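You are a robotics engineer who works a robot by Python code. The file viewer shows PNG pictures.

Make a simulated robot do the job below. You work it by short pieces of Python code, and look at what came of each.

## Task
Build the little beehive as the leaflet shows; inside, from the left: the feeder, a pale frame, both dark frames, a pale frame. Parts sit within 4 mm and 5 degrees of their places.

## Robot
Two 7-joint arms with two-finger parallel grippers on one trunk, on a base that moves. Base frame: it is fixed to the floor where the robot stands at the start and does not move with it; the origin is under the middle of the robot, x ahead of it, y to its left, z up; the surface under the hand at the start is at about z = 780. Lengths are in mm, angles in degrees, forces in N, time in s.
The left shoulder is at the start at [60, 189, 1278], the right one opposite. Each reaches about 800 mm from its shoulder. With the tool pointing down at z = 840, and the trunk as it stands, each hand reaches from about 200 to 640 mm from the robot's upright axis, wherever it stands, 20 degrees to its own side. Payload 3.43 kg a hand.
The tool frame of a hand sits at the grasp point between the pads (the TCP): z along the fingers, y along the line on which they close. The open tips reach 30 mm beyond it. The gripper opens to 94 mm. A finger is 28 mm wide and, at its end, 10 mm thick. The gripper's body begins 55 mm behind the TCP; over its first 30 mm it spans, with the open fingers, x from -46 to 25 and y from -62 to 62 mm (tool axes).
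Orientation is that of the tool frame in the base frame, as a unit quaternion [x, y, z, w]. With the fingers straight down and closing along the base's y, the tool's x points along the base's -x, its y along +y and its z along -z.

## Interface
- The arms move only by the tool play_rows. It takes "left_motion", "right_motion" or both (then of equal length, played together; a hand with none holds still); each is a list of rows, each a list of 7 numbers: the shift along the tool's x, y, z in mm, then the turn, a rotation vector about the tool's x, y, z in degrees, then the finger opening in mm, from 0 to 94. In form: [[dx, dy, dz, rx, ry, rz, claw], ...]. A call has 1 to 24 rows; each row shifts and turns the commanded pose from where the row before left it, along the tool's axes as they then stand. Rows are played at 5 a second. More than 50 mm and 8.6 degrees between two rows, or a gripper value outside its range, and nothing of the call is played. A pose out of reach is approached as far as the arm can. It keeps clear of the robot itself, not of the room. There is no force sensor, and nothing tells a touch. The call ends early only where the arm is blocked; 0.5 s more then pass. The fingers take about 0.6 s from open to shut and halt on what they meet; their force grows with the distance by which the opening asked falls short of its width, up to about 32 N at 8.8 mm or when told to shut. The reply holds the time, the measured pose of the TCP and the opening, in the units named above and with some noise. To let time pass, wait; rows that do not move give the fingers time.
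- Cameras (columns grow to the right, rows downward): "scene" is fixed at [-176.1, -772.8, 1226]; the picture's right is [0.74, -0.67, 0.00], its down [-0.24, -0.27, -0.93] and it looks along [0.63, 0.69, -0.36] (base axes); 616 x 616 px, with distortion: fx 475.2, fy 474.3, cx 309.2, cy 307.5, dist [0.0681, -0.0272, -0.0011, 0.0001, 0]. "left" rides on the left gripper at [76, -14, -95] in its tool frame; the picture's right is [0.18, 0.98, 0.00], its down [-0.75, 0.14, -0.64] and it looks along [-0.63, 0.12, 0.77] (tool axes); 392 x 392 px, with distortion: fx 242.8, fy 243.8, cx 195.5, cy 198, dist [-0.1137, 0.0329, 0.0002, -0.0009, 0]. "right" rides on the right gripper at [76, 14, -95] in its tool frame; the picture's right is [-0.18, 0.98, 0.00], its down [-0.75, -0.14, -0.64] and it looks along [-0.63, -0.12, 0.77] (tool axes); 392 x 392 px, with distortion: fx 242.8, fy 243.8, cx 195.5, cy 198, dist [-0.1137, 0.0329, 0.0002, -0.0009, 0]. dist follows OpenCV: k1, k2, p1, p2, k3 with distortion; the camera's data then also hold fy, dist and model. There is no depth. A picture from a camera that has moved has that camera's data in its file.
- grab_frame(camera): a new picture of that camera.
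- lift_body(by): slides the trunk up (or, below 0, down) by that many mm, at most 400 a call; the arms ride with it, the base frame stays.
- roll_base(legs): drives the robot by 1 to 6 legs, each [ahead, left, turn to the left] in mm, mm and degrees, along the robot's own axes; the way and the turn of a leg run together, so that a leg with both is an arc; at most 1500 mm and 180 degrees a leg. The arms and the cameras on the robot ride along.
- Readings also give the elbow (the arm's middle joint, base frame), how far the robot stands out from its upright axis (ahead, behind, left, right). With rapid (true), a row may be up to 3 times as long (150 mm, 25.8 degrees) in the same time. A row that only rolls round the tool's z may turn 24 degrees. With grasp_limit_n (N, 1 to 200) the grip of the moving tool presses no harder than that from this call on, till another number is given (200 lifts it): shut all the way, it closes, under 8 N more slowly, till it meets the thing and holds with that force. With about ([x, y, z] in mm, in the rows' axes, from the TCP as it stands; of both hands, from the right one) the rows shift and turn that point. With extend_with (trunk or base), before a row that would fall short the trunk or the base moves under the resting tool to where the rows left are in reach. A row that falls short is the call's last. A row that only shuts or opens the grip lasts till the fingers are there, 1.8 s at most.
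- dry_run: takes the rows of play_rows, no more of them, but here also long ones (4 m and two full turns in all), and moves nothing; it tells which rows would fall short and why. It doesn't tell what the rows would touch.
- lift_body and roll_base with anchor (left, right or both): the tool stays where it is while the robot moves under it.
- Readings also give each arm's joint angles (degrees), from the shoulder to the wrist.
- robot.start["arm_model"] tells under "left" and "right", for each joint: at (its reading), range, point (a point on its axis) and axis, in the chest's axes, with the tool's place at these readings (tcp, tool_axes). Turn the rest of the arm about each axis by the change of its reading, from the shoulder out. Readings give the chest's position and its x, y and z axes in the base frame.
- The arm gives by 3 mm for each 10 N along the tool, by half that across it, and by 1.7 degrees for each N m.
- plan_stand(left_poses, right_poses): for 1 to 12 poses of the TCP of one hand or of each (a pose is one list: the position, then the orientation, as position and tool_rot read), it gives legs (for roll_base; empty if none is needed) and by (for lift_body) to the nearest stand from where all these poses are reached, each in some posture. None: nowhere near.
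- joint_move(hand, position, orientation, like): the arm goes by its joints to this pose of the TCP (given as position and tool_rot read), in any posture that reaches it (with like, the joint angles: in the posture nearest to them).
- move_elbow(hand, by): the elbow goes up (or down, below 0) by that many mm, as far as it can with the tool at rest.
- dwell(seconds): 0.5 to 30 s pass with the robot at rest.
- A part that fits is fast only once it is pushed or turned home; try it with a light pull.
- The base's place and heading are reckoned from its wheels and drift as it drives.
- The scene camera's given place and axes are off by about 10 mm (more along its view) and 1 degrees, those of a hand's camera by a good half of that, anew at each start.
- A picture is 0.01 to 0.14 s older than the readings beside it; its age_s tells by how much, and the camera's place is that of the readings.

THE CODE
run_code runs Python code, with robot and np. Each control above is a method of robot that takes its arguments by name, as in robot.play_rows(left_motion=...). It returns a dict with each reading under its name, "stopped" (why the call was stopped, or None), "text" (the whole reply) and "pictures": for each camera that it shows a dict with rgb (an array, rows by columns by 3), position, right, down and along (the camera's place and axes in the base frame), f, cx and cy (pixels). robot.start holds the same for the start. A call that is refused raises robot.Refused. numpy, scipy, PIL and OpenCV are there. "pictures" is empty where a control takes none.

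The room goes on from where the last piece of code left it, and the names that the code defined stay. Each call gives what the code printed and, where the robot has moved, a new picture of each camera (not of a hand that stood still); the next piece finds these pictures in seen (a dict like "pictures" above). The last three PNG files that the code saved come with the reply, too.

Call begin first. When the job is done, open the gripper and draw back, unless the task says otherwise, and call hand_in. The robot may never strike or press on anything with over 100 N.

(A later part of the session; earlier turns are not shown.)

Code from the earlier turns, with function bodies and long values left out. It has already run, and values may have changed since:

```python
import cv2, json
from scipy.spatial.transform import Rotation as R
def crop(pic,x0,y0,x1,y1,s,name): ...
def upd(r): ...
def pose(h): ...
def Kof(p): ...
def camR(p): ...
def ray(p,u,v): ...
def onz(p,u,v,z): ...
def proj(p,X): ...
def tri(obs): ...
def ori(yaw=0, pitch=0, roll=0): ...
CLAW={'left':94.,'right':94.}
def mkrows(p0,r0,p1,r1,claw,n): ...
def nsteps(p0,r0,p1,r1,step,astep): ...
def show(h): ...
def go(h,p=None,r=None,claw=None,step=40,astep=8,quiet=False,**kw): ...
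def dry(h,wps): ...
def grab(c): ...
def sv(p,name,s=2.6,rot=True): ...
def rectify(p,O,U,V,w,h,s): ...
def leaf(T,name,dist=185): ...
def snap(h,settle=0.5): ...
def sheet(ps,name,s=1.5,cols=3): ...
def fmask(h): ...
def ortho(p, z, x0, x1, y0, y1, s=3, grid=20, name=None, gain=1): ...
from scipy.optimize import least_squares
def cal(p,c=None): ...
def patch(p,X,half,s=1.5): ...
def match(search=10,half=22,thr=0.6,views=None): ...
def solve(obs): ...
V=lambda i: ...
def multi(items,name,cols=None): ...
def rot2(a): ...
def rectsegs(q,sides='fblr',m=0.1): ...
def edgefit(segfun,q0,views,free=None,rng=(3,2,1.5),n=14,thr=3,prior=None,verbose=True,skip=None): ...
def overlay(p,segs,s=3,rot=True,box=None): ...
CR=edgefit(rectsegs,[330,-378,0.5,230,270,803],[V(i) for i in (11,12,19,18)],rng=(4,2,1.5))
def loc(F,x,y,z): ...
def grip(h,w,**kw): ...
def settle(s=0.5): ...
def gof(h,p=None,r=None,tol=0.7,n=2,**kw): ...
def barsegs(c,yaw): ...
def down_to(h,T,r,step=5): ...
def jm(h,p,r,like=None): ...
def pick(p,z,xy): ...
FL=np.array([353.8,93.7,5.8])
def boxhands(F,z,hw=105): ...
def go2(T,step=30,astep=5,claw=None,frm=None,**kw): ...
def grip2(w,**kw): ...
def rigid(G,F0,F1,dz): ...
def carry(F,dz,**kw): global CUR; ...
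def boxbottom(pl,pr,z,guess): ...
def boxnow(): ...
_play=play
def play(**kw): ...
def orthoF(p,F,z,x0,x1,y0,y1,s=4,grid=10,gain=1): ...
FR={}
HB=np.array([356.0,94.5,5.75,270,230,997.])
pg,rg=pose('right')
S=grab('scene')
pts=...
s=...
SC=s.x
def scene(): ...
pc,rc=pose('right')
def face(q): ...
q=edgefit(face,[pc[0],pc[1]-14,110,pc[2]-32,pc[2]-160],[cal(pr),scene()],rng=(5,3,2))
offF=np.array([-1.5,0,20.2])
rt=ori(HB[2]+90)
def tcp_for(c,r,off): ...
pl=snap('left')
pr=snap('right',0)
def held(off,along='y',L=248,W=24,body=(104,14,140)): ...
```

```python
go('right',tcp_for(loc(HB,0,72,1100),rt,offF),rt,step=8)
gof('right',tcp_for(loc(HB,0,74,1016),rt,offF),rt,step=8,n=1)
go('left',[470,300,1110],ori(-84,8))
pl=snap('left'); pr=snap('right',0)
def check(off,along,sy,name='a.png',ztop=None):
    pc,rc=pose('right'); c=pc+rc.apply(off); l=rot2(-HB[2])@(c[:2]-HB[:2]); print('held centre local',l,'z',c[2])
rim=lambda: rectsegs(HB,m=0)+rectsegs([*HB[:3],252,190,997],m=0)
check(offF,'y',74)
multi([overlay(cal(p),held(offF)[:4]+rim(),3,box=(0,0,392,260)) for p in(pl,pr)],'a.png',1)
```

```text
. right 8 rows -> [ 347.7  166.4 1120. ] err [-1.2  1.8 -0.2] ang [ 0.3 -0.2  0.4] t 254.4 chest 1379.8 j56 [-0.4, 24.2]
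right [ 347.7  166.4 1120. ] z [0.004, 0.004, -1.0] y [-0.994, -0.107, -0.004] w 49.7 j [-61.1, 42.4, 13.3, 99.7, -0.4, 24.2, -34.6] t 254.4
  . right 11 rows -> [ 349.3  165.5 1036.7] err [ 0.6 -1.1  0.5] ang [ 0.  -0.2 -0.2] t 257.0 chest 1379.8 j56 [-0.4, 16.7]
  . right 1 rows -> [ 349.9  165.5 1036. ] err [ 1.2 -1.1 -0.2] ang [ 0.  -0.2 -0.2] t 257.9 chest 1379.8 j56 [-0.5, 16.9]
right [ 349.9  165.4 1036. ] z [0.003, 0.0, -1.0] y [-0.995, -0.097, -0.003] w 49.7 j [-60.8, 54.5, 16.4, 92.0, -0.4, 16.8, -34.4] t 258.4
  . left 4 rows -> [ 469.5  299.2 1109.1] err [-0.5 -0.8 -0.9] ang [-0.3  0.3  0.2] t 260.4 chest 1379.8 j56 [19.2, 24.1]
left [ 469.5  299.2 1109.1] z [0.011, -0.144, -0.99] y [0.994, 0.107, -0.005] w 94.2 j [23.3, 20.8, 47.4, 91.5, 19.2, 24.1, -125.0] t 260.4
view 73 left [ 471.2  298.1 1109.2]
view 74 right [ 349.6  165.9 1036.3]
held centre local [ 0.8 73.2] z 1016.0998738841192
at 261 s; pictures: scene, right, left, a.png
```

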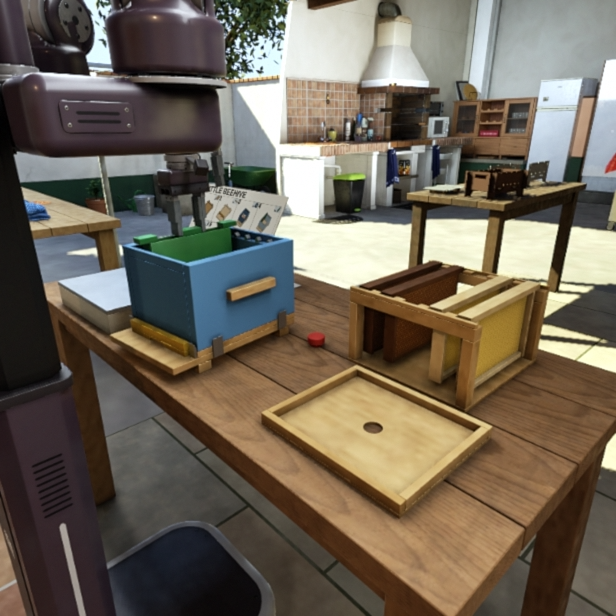

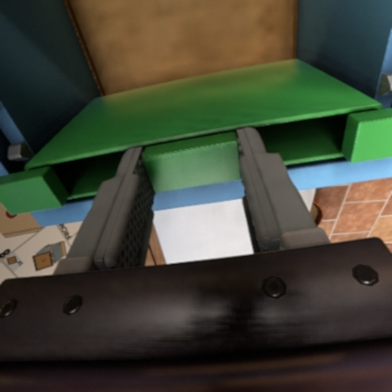

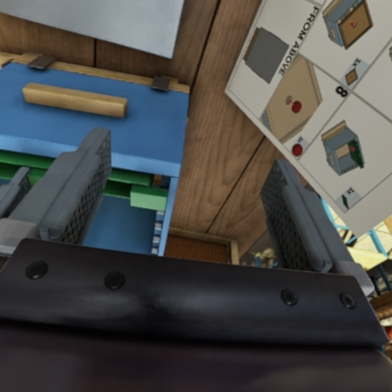

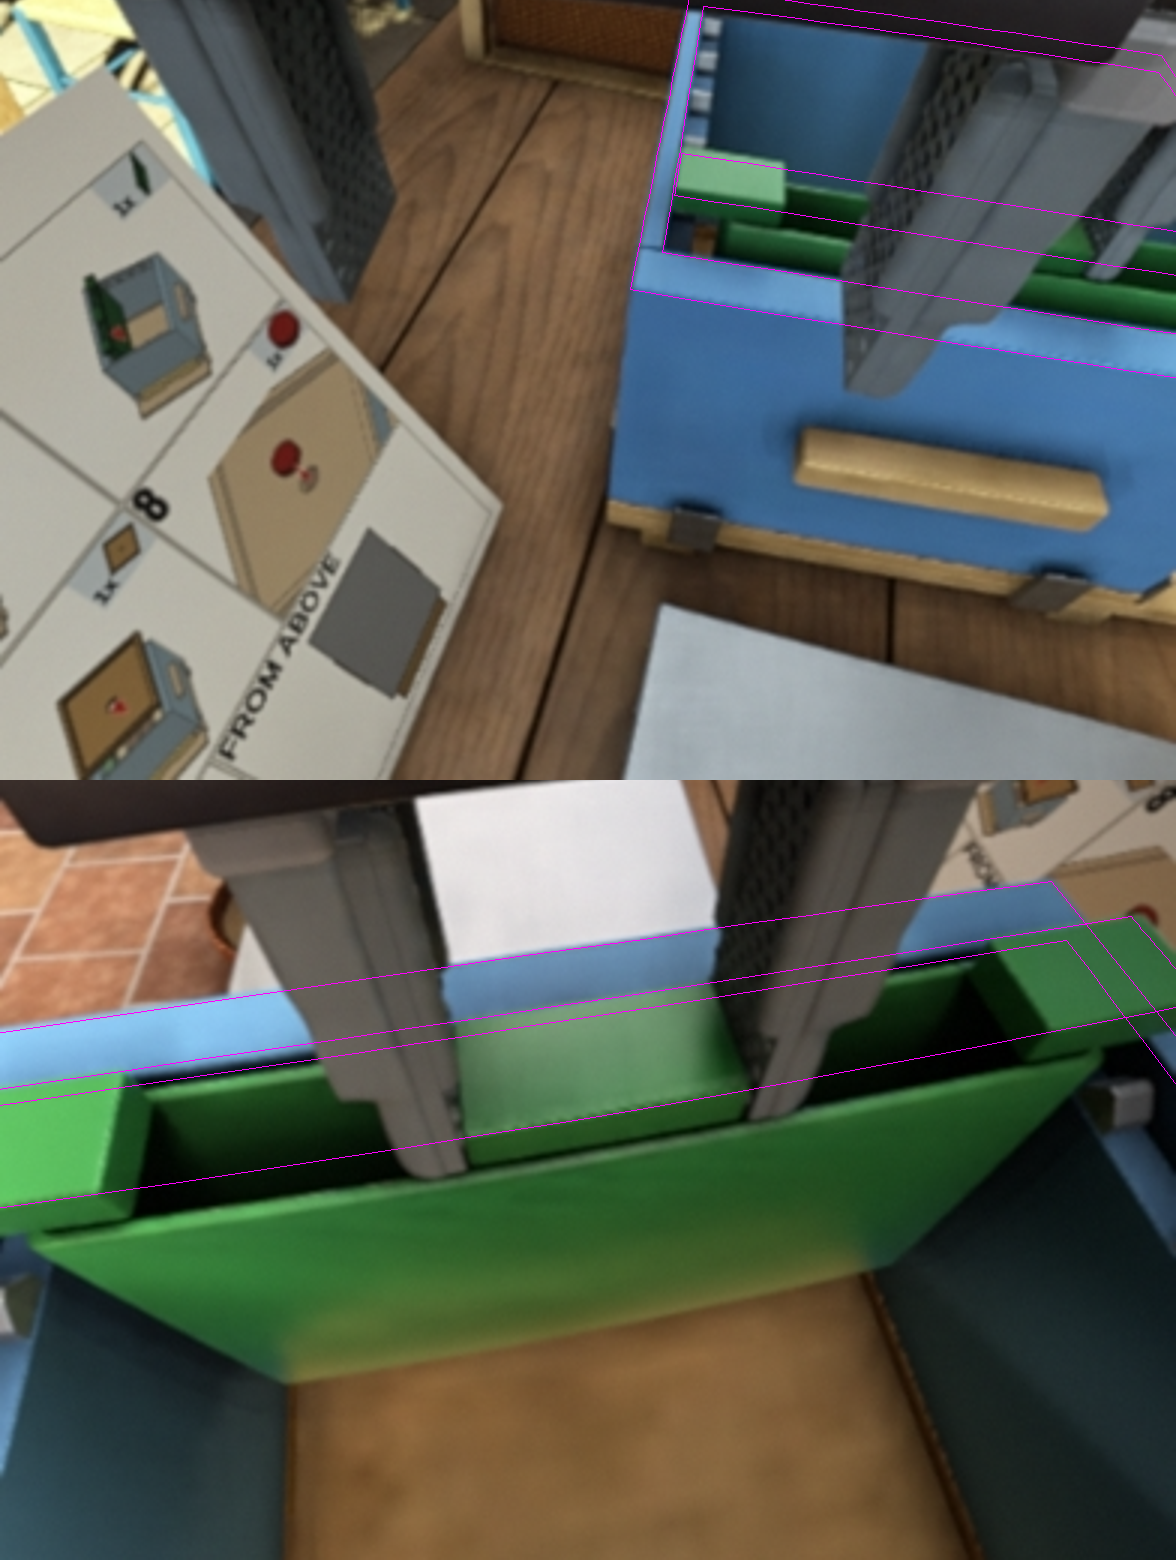

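```python
def gapview(pl,sy,ztop,name='a.png'):
    p=cal(pl); print('cam local',rot2(-HB[2])@(p['position'][:2]-HB[:2]),p['position'][2])
    a=edgefit(lambda q:[(loc(HB,q[0],sy-9,ztop),loc(HB,q[0],sy+9,ztop))],[124],[p],rng=(2.5,1.5),n=6)
    b=edgefit(lambda q:[(loc(HB,q[0],-80,997),loc(HB,q[0],110,997))],[135],[p],rng=(2.5,1.5),n=20)
    print('lug end to outer wall',b[0]-a[0],'(9+gap)')
    multi([orthoF(p,HB,z,80,150,sy-50,sy+50,8,10,1.2) for z in(ztop,997)],name)
gapview(pl,74,1016)
```

```text
cam local [122.6 278.7] 1193.4071441577491
[124.91] n 6 med px 0.72
[134.63] n 18 med px 0.15
lug end to outer wall 9.712788347713172 (9+gap)
at 261 s; pictures: a.png
```

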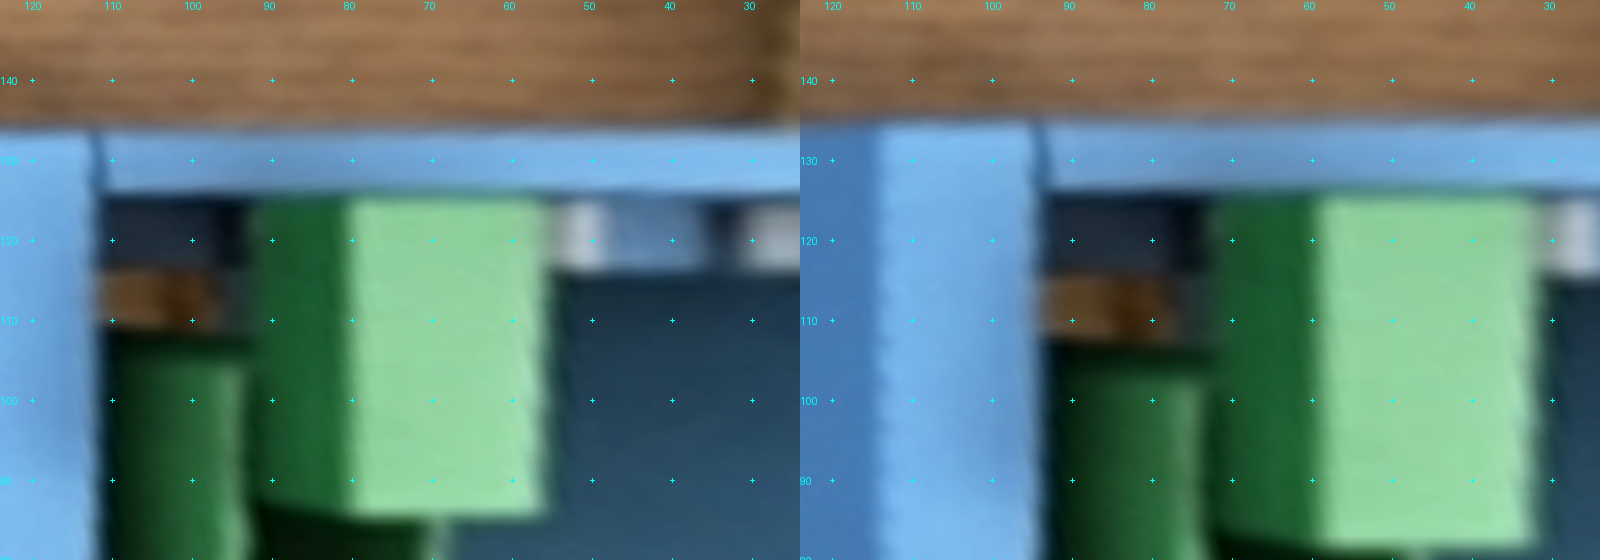

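```python
def L(X): return np.r_[rot2(-HB[2])@(np.array(X[:2])-HB[:2]),X[2]]
q=edgefit(lambda q:[(loc(HB,88,q[0]+s*12,q[1]),loc(HB,120,q[0]+s*12,q[1])) for s in(1,-1)],[72,1019],[cal(pl),cal(pr)],rng=(3,1.5),n=8)
cl,cr=cal(pl),cal(pr)
for (a,b),(u,v) in zip([(85.7,56.3),(86.8,80)],[(40.8,176.8),(62.2,204.5)]):
    X,e=tri([(cl,*proj(cl,loc(HB,a,b,1016))[0]),(cr,u,v)]); print(L(X),e)
for c in(cl,cr):
    edgefit(lambda q:[(loc(HB,-100,q[0],997),loc(HB,130,q[0],997))],[115],[c],rng=(3,1.5),n=20)
```

```text
[71.2, 1018.51] n 30 med px 0.2
[  86.1   60.3 1019. ] [0.3, 0.3]
[  86.6   82.5 1017.6] [0.8, 0.8]
[114.47] n 12 med px 0.29
[115.82] n 6 med px 0.06
at 261 s; pictures: none, as the robot has not moved
```

```python
offF=np.array([0.3,0,17.8])
check(offF,'y',74)
gof('right',tcp_for(loc(HB,-0.5,74,1014),rt,offF),rt,step=3,n=2,tol=0.6); check(offF,'y',74)
go('right',tcp_for(loc(HB,-0.5,74,1002),rt,offF),rt,step=2.5); settle(); check(offF,'y',74)
pl=snap('left',0); gapview(pl,74,pose('right')[0][2]-17.8)
```

```text
held centre local [ 0.8 71.4] z 1018.5001125249458
  . right 2 rows -> [ 347.1  169.8 1032.4] err [-1.   1.4  0.6] ang [-0.5  0.3  0.4] t 261.6 chest 1379.8 j56 [-0.1, 17.8]
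  . right 1 rows -> [ 347.5  167.8 1032.1] err [-0.6 -0.6  0.3] ang [ 0.3  0.3 -0.2] t 262.4 chest 1379.8 j56 [1.5, 16.8]
  . right 1 rows -> [ 347.3  167.7 1032.3] err [-0.8 -0.7  0.5] ang [ 0.1 -0.2 -0.2] t 263.4 chest 1379.8 j56 [-0.7, 16.5]
right [ 349.1  167.7 1030.5] z [0.004, 0.002, -1.0] y [-0.995, -0.097, -0.004] w 49.7 j [-61.2, 55.3, 16.4, 91.3, -0.7, 16.6, -33.9] t 263.9
held centre local [ 0.5 73.2] z 1012.6998163230636
  . right 5 rows -> [ 349.7  169.6 1024.5] err [1.6 1.2 4.7] ang [-0.1 -1.6  0.1] t 265.2 chest 1378.7 j56 [-5.4, 15.8]
right [ 349.7  169.6 1024.5] z [0.028, -0.001, -1.0] y [-0.994, -0.102, -0.028] w 49.7 j [-61.9, 56.6, 16.6, 90.2, -5.4, 15.8, -28.8] t 265.2
held centre local [ 1.8 75. ] z 1006.7084732300589
view 75 left [ 470.8  297.9 1109.3]
cam local [122.1 278.5] 1193.60748235706
[125.36] n 6 med px 0.05
[134.61] n 18 med px 0.11
lug end to outer wall 9.250594269275425 (9+gap)
at 266 s; pictures: scene, right, a.png
```

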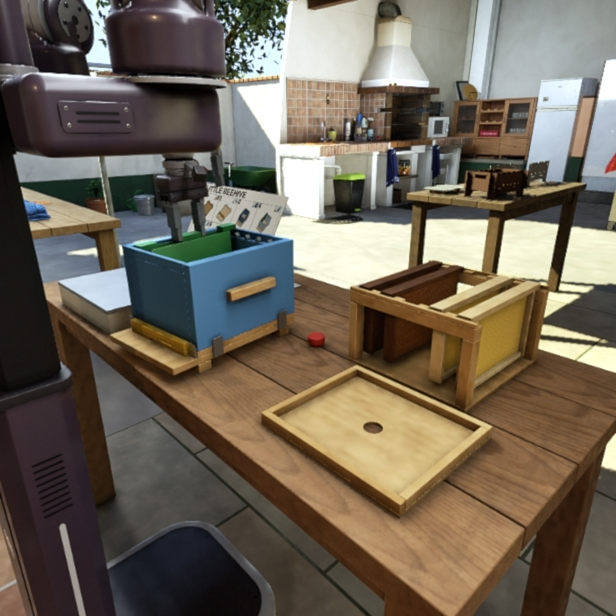

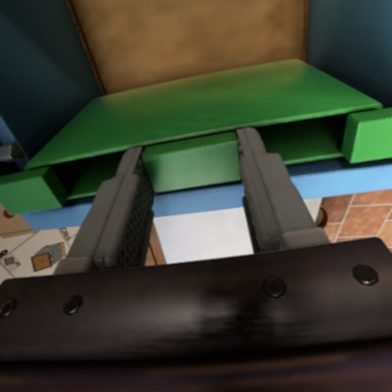

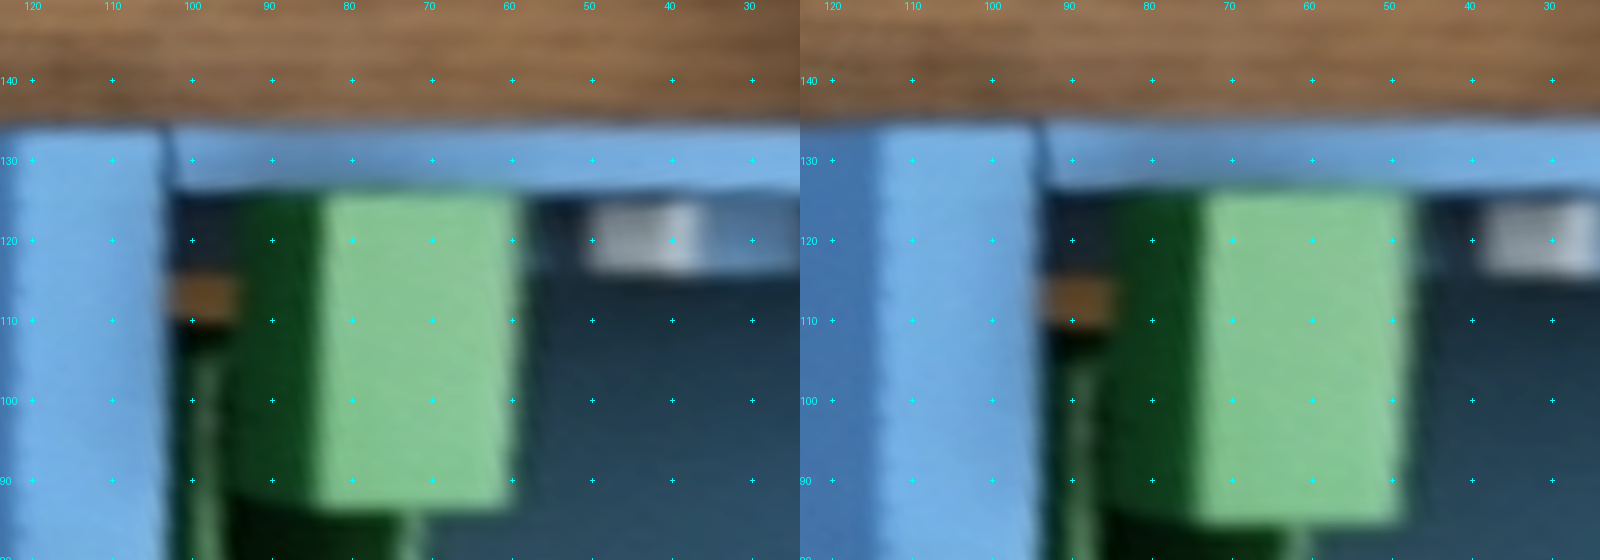

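```python
def rel(h,d,n=1,rv=(0,0,0),wait=True):
    p,r=pose(h); row=[float(x) for x in list(r.inv().apply(np.array(d,float))/n)+list(r.inv().apply(np.array(rv,float))/n)]+[float(CLAW[h])]
    res=play(**{h+'_motion':[row]*n})
    if wait: settle()
    return res
def relL(h,dx,dy,dz,n=1,**kw): return rel(h,np.r_[rot2(HB[2])@[dx,dy],dz],n,**kw)
relL('right',0,0,10,2); show('right'); check(offF,'y',74)
l=L(pose('right')[0]+pose('right')[1].apply(offF))
relL('right',-1.2-l[0],74.3-l[1],0,1); show('right'); check(offF,'y',74)
pl=snap('left',0); gapview(pl,74,pose('right')[0][2]-17.8)
```

```text
. right 2 rows -> [ 346.9  169.  1031.8] err [-2.8 -0.6 -2.7] ang [-0.   1.5  0.4] t 266.6 chest 1379.4 j56 [-0.7, 17.1]
right [ 347.4  169.3 1031.7] z [0.001, -0.001, -1.0] y [-0.994, -0.109, -0.001] w 49.7 j [-61.5, 55.5, 16.4, 90.9, -0.8, 17.1, -33.9] t 267.1
held centre local [-1. 75.] z 1013.9004819975032
  . right 1 rows -> [ 347.3  169.2 1031.8] err [-0.   0.6  0.1] ang [0. 0. 0.] t 267.3 chest 1379.5 j56 [-0.8, 17.1]
right [ 347.4  169.3 1031.8] z [0.001, -0.001, -1.0] y [-0.994, -0.109, -0.001] w 49.7 j [-61.5, 55.5, 16.4, 90.9, -0.8, 17.1, -33.9] t 267.8
held centre local [-1. 75.] z 1014.0004819975031
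view 76 left [ 471.1  298.1 1109.3]
cam local [122.4 278.7] 1193.507477060958
[123.11] n 5 med px 0.1
[134.62] n 18 med px 0.1
lug end to outer wall 11.505088289638493 (9+gap)
at 268 s; pictures: scene, right, a.png
```

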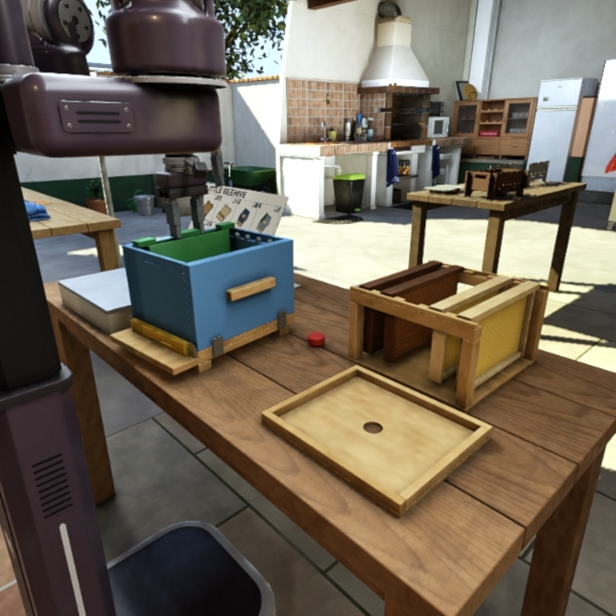

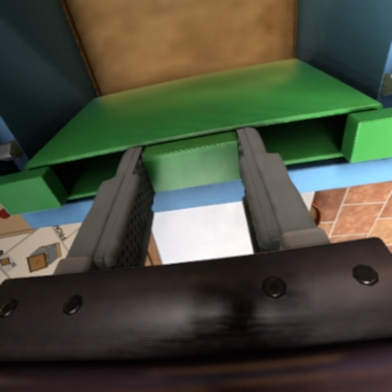

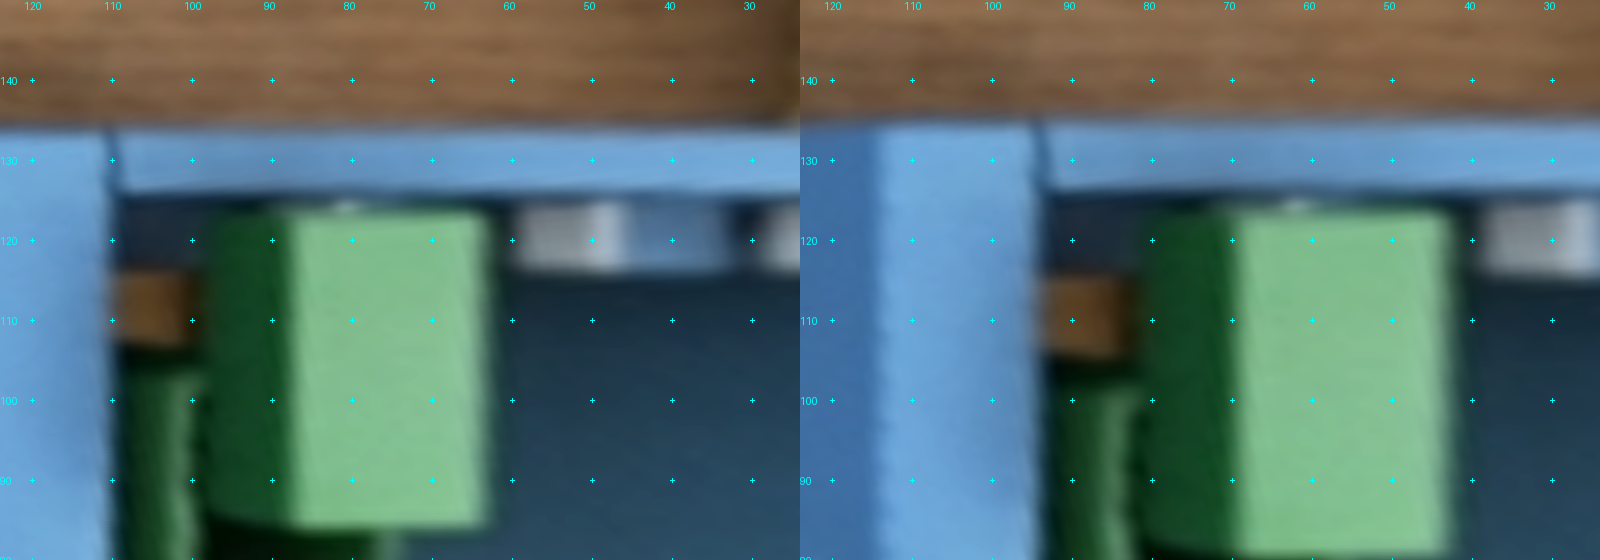

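```python
def creep(h,off,zend,step=3,maxtilt=0.8,maxlag=3.5):
    p0,r0=pose(h); z0=(p0+r0.apply(off))[2]; zc=z0
    while zc>zend+0.05:
        d=min(step,zc-zend); zc-=d
        _=rel(h,[0,0,-d],1,wait=False); settle()
        p,r=pose(h); c=L(p+r.apply(off)); tl=R.from_euler('z',-HB[2],degrees=True).apply(np.degrees((r*r0.inv()).as_rotvec()))
        print('   cmd z %.1f'%zc,'at',c,'tilt',tl)
        if np.abs(tl[:2]).max()>maxtilt or c[2]-zc>maxlag: print('CONTACT'); return False
    return True
_play0=_play
import io,contextlib
VERB=[False]
def play(**kw):
    if VERB[0]: r=_play0(**kw)
    else:
        b=io.StringIO()
        with contextlib.redirect_stdout(b): r=_play0(**kw)
        for l in b.getvalue().split('\n'):
            if l and not l.startswith('  .'): print(l)
    if r['stopped']: raise RuntimeError('move ended early: '+str(r['stopped']))
    return r
creep('right',offF,992.5)
pl=snap('left',0); gapview(pl,74,pose('right')[0][2]-17.8)
```

```text
cmd z 1011.0 at [  -1.6   74.7 1010.2] tilt [-0.2  0.  -0.1]
   cmd z 1008.0 at [   0.5   74.3 1007.9] tilt [-0.2  0.  -0.1]
   cmd z 1005.0 at [  -1.    72.9 1004.5] tilt [-0.2  0.  -0.1]
   cmd z 1002.0 at [  -0.1   71.8 1002.6] tilt [-0.2  0.  -0.1]
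   cmd z 999.0 at [ -0.2  72.9 999.6] tilt [ 0.   0.2 -0.6]
   cmd z 996.0 at [ -0.8  72.6 995.5] tilt [ 0.  -0.  -0.4]
   cmd z 993.0 at [ -2.   73.7 992.6] tilt [-0.1  0.2 -0.4]
   cmd z 992.5 at [ -2.   74.2 992.2] tilt [-0.1  0.3 -0.2]
view 77 left [ 471.   298.2 1109.2]
cam local [122.4 278.8] 1193.4074982976636
[126.39] n 6 med px 0.03
[134.62] n 18 med px 0.09
lug end to outer wall 8.23281794619902 (9+gap)
at 276 s; pictures: scene, right, a.png
```

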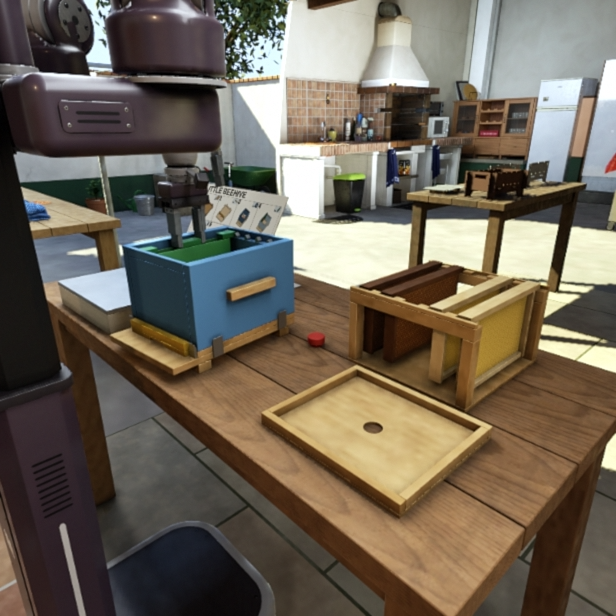

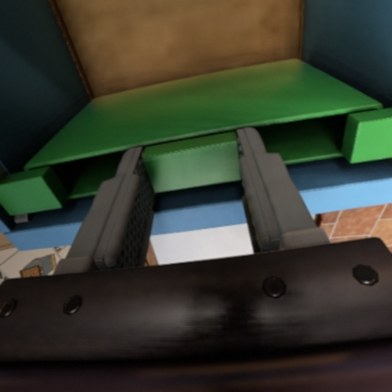

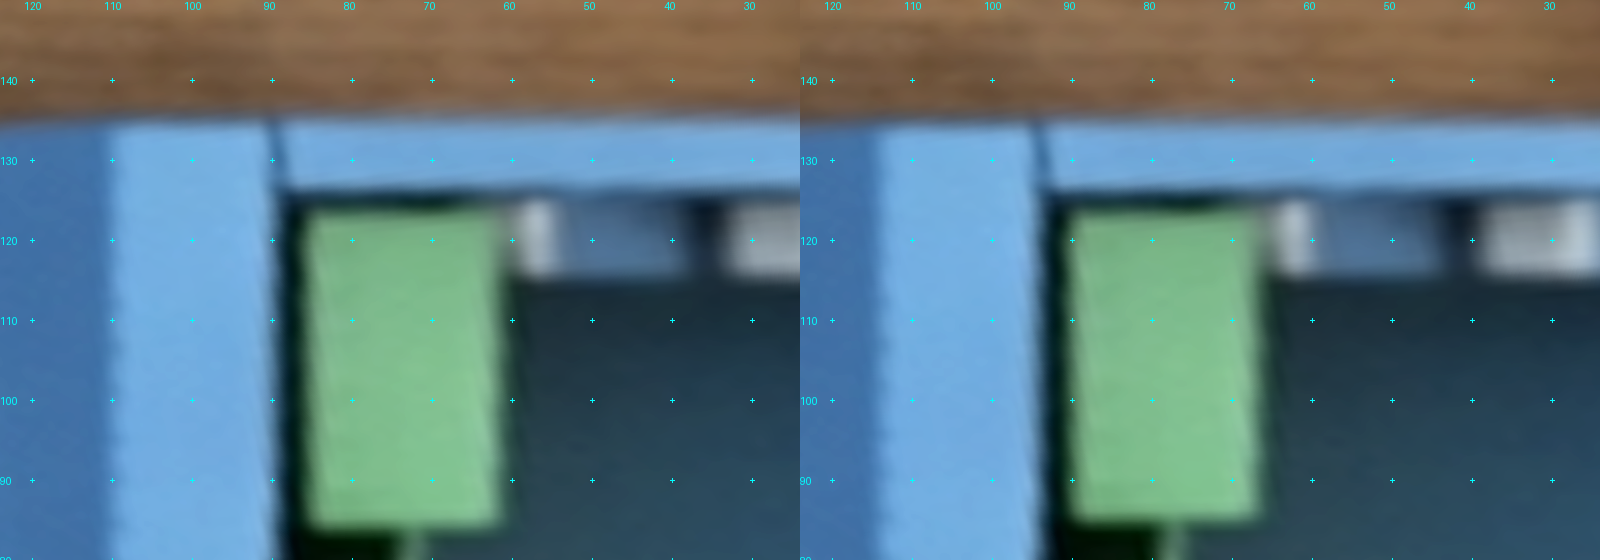

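```python
creep('right',offF,989.5,step=1.5,maxlag=1.6)
grip('right',66); rel('right',[0,0,45],4)
go('right',loc(HB,0,40,1130),ori(95.75,-10),claw=94); pa=snap('right')
go('right',loc(HB,-10,20,1150),ori(5.75,-14)); pb=snap('right')
def lugs(q): return [(loc(HB,sx*88,q[0]+s*12,q[1]),loc(HB,sx*120,q[0]+s*12,q[1])) for s in(1,-1) for sx in(1,-1)]
edgefit(lugs,[74,992],[cal(pa),cal(pb),cal(snap('left',0))],rng=(2.5,1.5),n=8)
multi([orthoF(cal(p),HB,993,-145,145,-125,125,3,0,1.2) for p in(pa,pb)],'a.png')
```

```text
cmd z 990.7 at [ -1.1  71.6 993.6] tilt [ 0.1 -0.2 -0.1]
CONTACT
right [ 347.5  167.2 1008.5] z [0.002, -0.004, -1.0] y [-0.995, -0.102, -0.001] w 66.4 j [-61.2, 59.0, 16.9, 88.4, -0.6, 15.7, -34.0] t 277.9
right [ 354.1  137.  1131.3] z [0.014, -0.166, -0.986] y [-0.995, -0.102, 0.003] w 93.8 j [-61.1, 41.6, 13.5, 98.4, -9.2, 34.7, -26.8] t 280.6
view 78 right [ 354.1  137.3 1131. ]
right [ 344.9  110.4 1147. ] z [-0.239, -0.028, -0.971] y [-0.099, 0.995, -0.004] w 93.8 j [-51.8, 37.7, 15.3, 102.8, 17.0, 35.1, 31.2] t 283.9
view 79 right [ 345.   110.7 1147. ]
view 80 left [ 471.1  298.1 1109.2]
[73.46, 992.75] n 50 med px 0.07
at 284 s; pictures: scene, right, a.png
```

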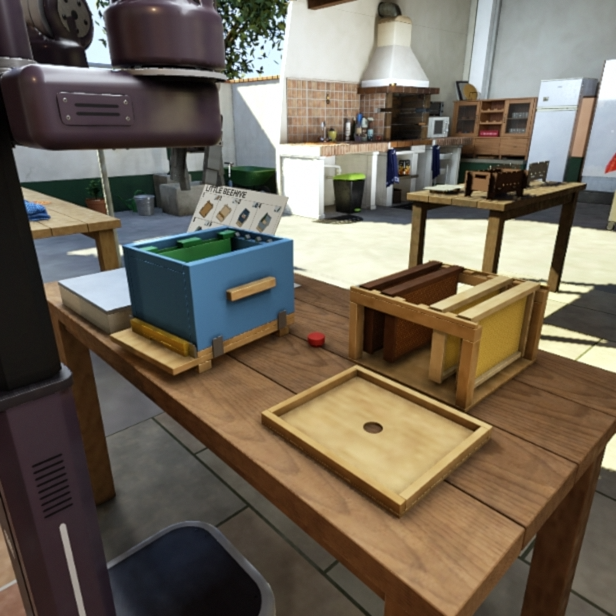

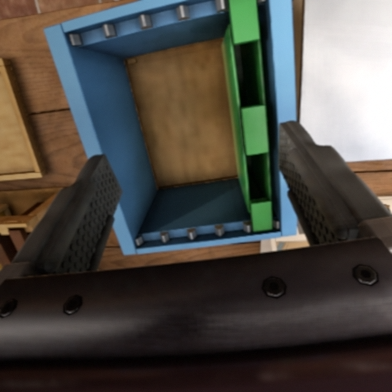

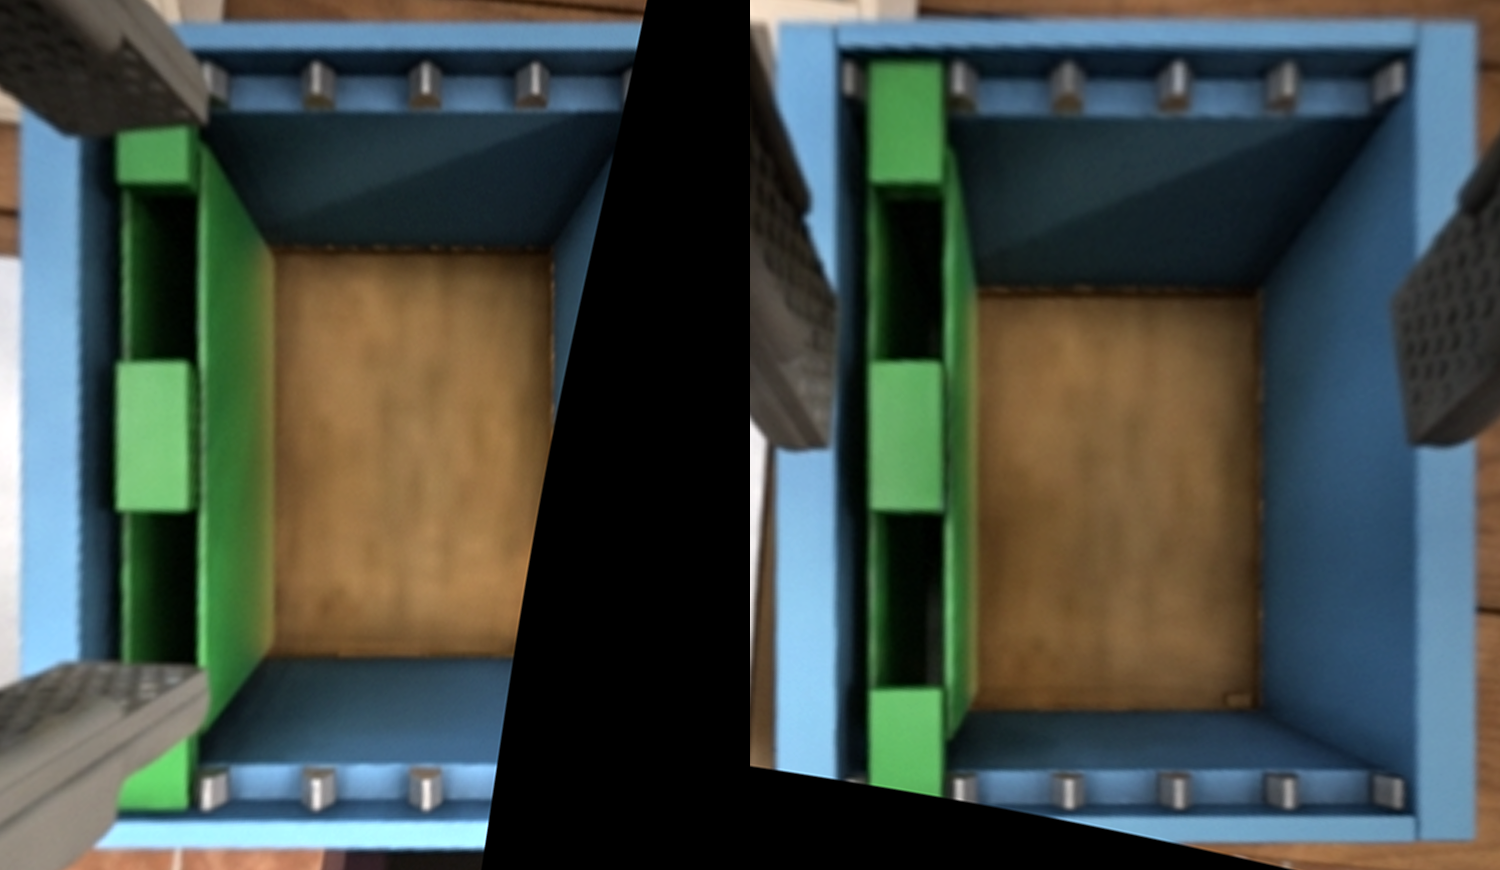

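```python
for vi in (57,58,62,63,64,65,78,79):
    p=V(vi); c=L(p['position'])
    for xs in (-120.5,120.5):
        ys=np.arange(-100,100,0.25); pr_=0
        for dx in(-2,0,2):
            uv=proj(p,[loc(HB,xs+dx,y,989) for y in ys]).astype(np.float32)
            pr_=pr_+cv2.remap(p['rgb'][...,0].astype(np.float32),uv[None,:,0],uv[None,:,1],cv2.INTER_CUBIC)[0]/3
        from scipy.signal import find_peaks
        pk,_=find_peaks(pr_,prominence=35,distance=80,width=(1,36)); print(vi,c,xs,ys[pk])
multi([orthoF(V(79),HB,989,-140,-100,-110,110,6,10,1.2),orthoF(V(62),HB,989,100,140,-110,110,6,10,1.2),orthoF(V(65),HB,989,-140,-100,-110,110,6,10,1.2)],'a.png',1)
```

```text
57 [ -61.     1.3 1279.9] -120.5 [-92.2 -55.2 -18.2  19.   56.2  93.2]
57 [ -61.     1.3 1279.9] 120.5 [-91.8 -55.  -18.   19.2  56.5  93.5]
58 [   6.5  -18.1 1252.2] -120.5 []
58 [   6.5  -18.1 1252.2] 120.5 [-92.8 -56.  -18.8  18.5  56.   92.8]
62 [  97.3   -1.5 1220.5] -120.5 []
62 [  97.3   -1.5 1220.5] 120.5 [-92.2 -55.8 -18.8  18.2  55.5  92. ]
63 [ -18.  -113.  1253.5] -120.5 [-55.8]
63 [ -18.  -113.  1253.5] 120.5 [-55.]
64 [ -12.2  -34.5 1250.4] -120.5 [-54.5 -17.5  19.5  56.5]
64 [ -12.2  -34.5 1250.4] 120.5 [-54.5 -17.5  19.8  94. ]
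65 [ -54.9   13.9 1252.4] -120.5 [-93.2 -56.5 -19.5  17.5  54.8]
65 [ -54.9   13.9 1252.4] 120.5 [-92.5 -56.  -19.   18.   55.2]
78 [ -13.1   -9.1 1231.9] -120.5 [-17.2  20.   57. ]
78 [ -13.1   -9.1 1231.9] 120.5 [-85.2 -54.  -17.   20.2]
79 [ -55.    32.8 1251.5] -120.5 [-92.8 -55.8 -18.8  18.5  55.5]
79 [ -55.    32.8 1251.5] 120.5 [-92.5 -55.8 -18.5  19.   55.8  93.2]
at 284 s; pictures: a.png
```

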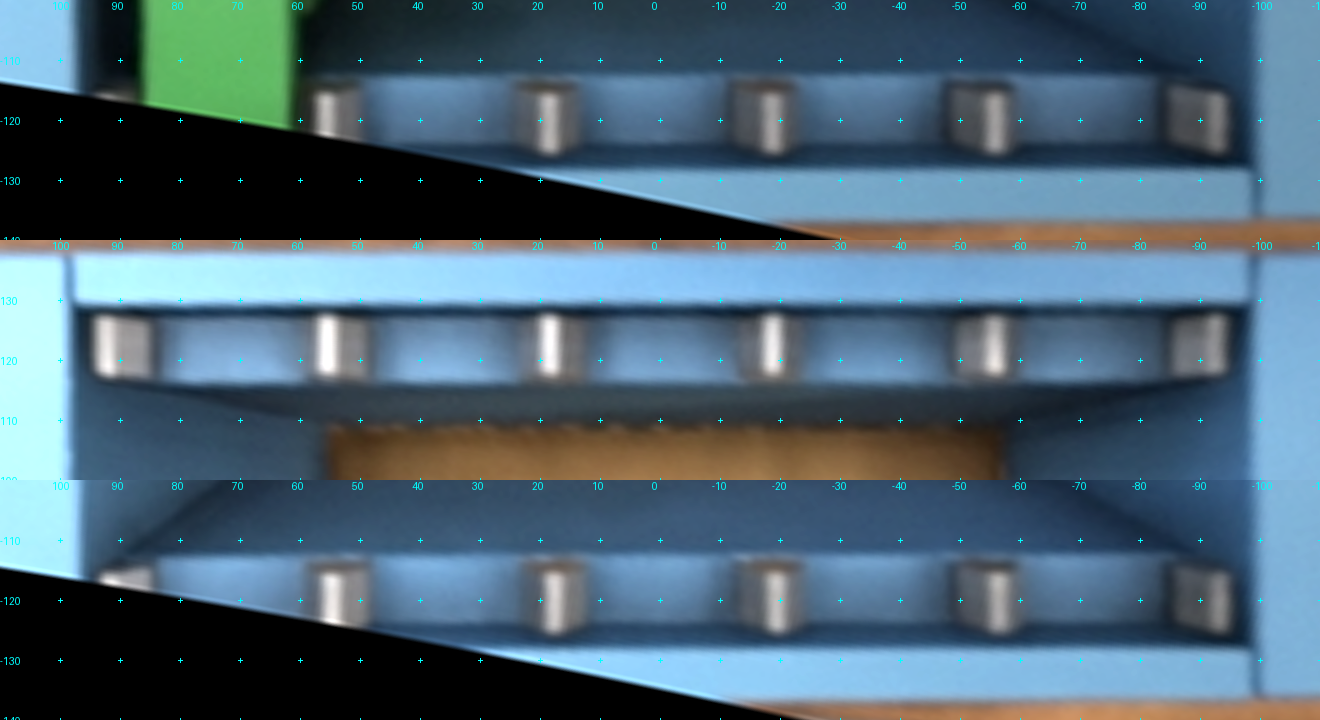

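```python
def hover(n):
    q=FR[n]; go('right',[600,q[1],1090],ori(0,0),claw=42)
    gof('right',[614.3,q[1],1003],ori(0.1),step=20,n=1)
    p=snap('right',0); f=edgefit(lambda q:rectsegs(q,'blr',m=.2),[614.3,q[1],0.1,248,24,945.5],[cal(p)],rng=(4,2,1.5),free=[0,1,2])
    overlay(cal(p),rectsegs([614.3,q[1],0.1,248,24,945.5],m=0),2.5).save('a.png'); return f
go('right',[480,-100,1160],ori(0,0))
f=hover('d2')
```

```text
right [ 479.2 -104.1 1162. ] z [-0.0, 0.002, -1.0] y [-0.004, 1.0, 0.002] w 93.8 j [-14.5, 26.0, 19.9, 112.9, 0.7, 20.9, 13.7] t 286.3
right [ 601.2 -271.2 1086.3] z [-0.002, 0.0, -1.0] y [0.006, 1.0, -0.0] w 42.4 j [10.4, 52.4, 14.2, 82.6, 0.1, 30.7, -10.2] t 287.9
right [ 612.7 -271.3 1003.4] z [0.004, 0.004, -1.0] y [-0.002, 1.0, 0.004] w 42.4 j [10.3, 66.8, 14.2, 71.0, 0.7, 27.7, -11.1] t 291.1
view 81 right [ 612.7 -271.3 1003.4]
[614.26, -271.32, -0.12, 248.0, 24.0, 945.5] n 23 med px 0.34
at 291 s; pictures: scene, right, a.png
```

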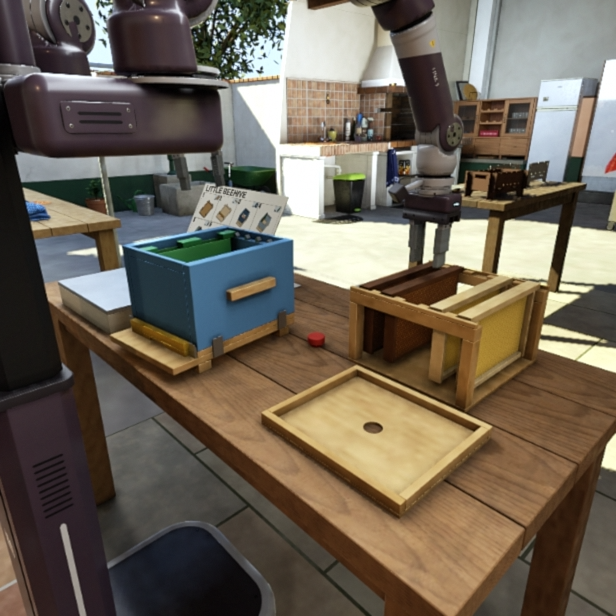

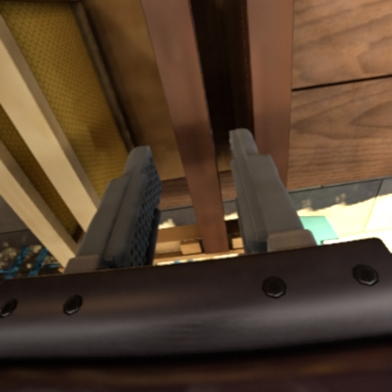

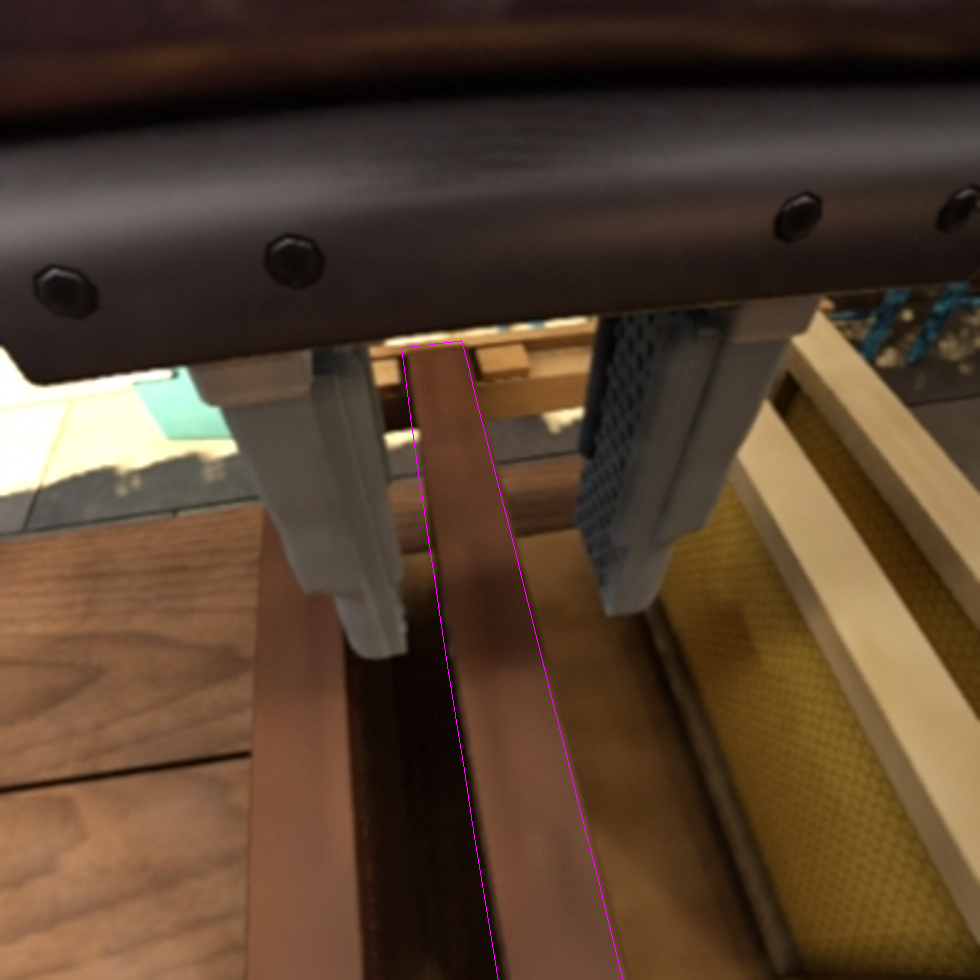

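```python
def pickframe(f,z=965.5):
    g=np.array([614.0,f[1],z]); r=ori(0.1)
    gof('right',g,r,step=8,n=1)
    grip('right',0); settle(); pg,rg=pose('right'); snap('right',0)
    go('right',pg+[0,0,20],r,step=5,quiet=True); go('right',[pg[0],pg[1],1135],r,step=12); settle()
    off=rg.inv().apply(np.array([614.0,pg[1],946.5])-pg); off[1]=0; print('off',off); return off
off=pickframe(f)
S=scene(); pr=snap('right',0)
multi([overlay(cal(pr),held(off,'x'),2),overlay(S,held(off,'x'),4,rot=False,box=(340,130,536,326))],'a.png')
```

```text
right [ 614.1 -270.   965.6] z [0.006, -0.002, -1.0] y [-0.002, 1.0, -0.002] w 42.4 j [10.1, 73.4, 13.9, 65.7, 0.0, 26.5, -10.3] t 294.8
right [ 613.8 -269.9  965.6] z [0.006, -0.002, -1.0] y [-0.004, 1.0, -0.002] w 23.5 j [10.1, 73.4, 13.9, 65.8, 0.0, 26.5, -10.3] t 295.6
view 82 right [ 613.9 -270.   965.6]
right [ 615.5 -269.9 1135. ] z [-0.002, 0.004, -1.0] y [-0.004, 1.0, 0.004] w 23.5 j [10.2, 48.4, 12.5, 80.8, 0.4, 38.4, -10.7] t 300.4
off [ 0.1  0.  19.1]
view 83 right [ 615.6 -270.  1135.2]
at 301 s; pictures: scene, right, a.png
```

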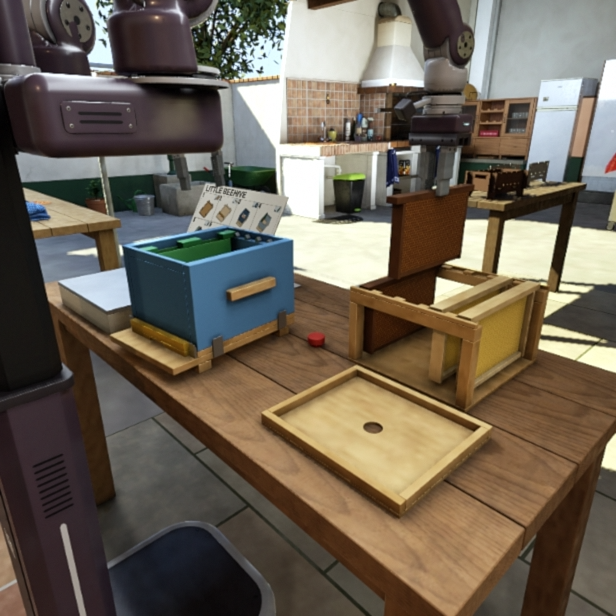

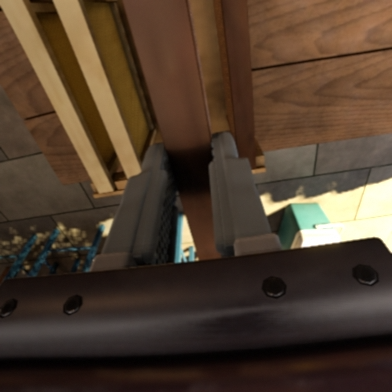

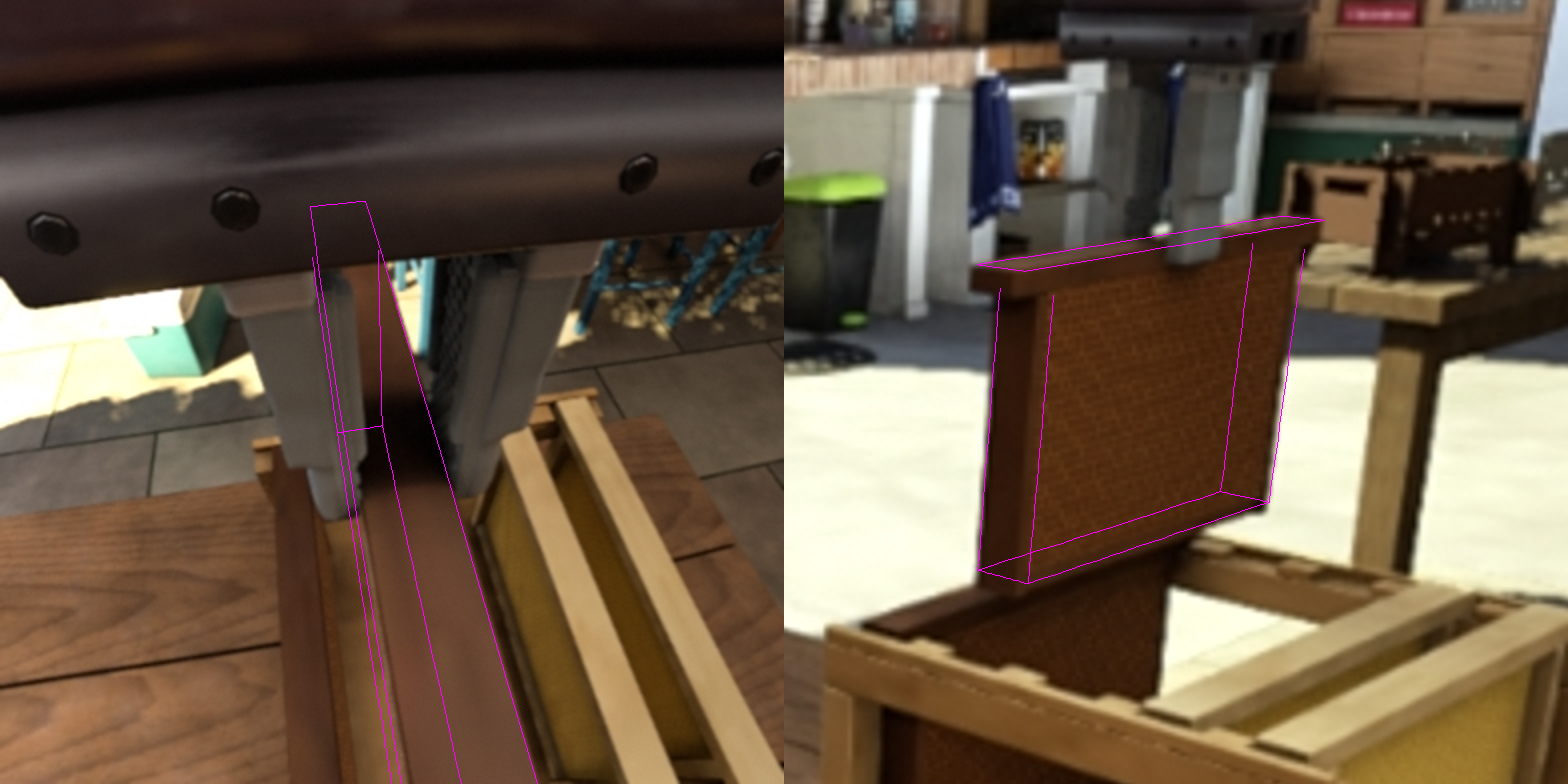

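```python
rt=ori(HB[2])
def bring(sy,off):
    go('right',[540,-220,1187],ori(1),step=20,quiet=True)
    gof('right',tcp_for(loc(HB,-0.5,sy,1166),rt,off),rt,step=20,n=1)
def lower1(sy,off):
    go('right',tcp_for(loc(HB,-0.5,sy,1100),rt,off),rt,step=8,quiet=True)
    gof('right',tcp_for(loc(HB,-0.5,sy,1016),rt,off),rt,step=8,n=1); check(off,'x',sy)
bring(0,off); lower1(0,off)
go('left',[480,215,1125],ori(-84,8))
pl=snap('left'); pr=snap('right',0)
gapview(pl,0,pose('right')[0][2]-off[2])
multi([overlay(cal(p),held(off,'x')[:4]+rim(),2) for p in(pl,pr)],'b.png')
```

```text
right [ 354.5   92.9 1186.6] z [-0.0, 0.006, -1.0] y [-0.102, 0.995, 0.006] w 23.5 j [-54.3, 22.3, 22.0, 109.9, 0.4, 25.5, 48.1] t 309.2
!! ["right hand out of reach, approached as far as the arm can: row 3 (row 3: the arm would meet the robot's body; short by 6.0 mm and 0.0 degrees)"]
Traceback (most recent call last):
  File "code59", line 9, in <module>
    bring(0,off); lower1(0,off)
                  ~~~~~~^^^^^^^
  File "code59", line 7, in lower1
    go('right',tcp_for(loc(HB,-0.5,sy,1100),rt,off),rt,step=8,quiet=True)
    ~~^^^^^^^^^^^^^^^^^^^^^^^^^^^^^^^^^^^^^^^^^^^^^^^^^^^^^^^^^^^^^^^^^^^
  File "code4", line 28, in go
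    res=play(**{h+'_motion':rows[i:i+24]},**kw)
  File "code54", line 21, in play
    if r['stopped']: raise RuntimeError('move ended early: '+str(r['stopped']))
                     ^^^^^^^^^^^^^^^^^^^^^^^^^^^^^^^^^^^^^^^^^^^^^^^^^^^^^^^^^^
RuntimeError: move ended early: short
at 310 s; pictures: scene, right
```

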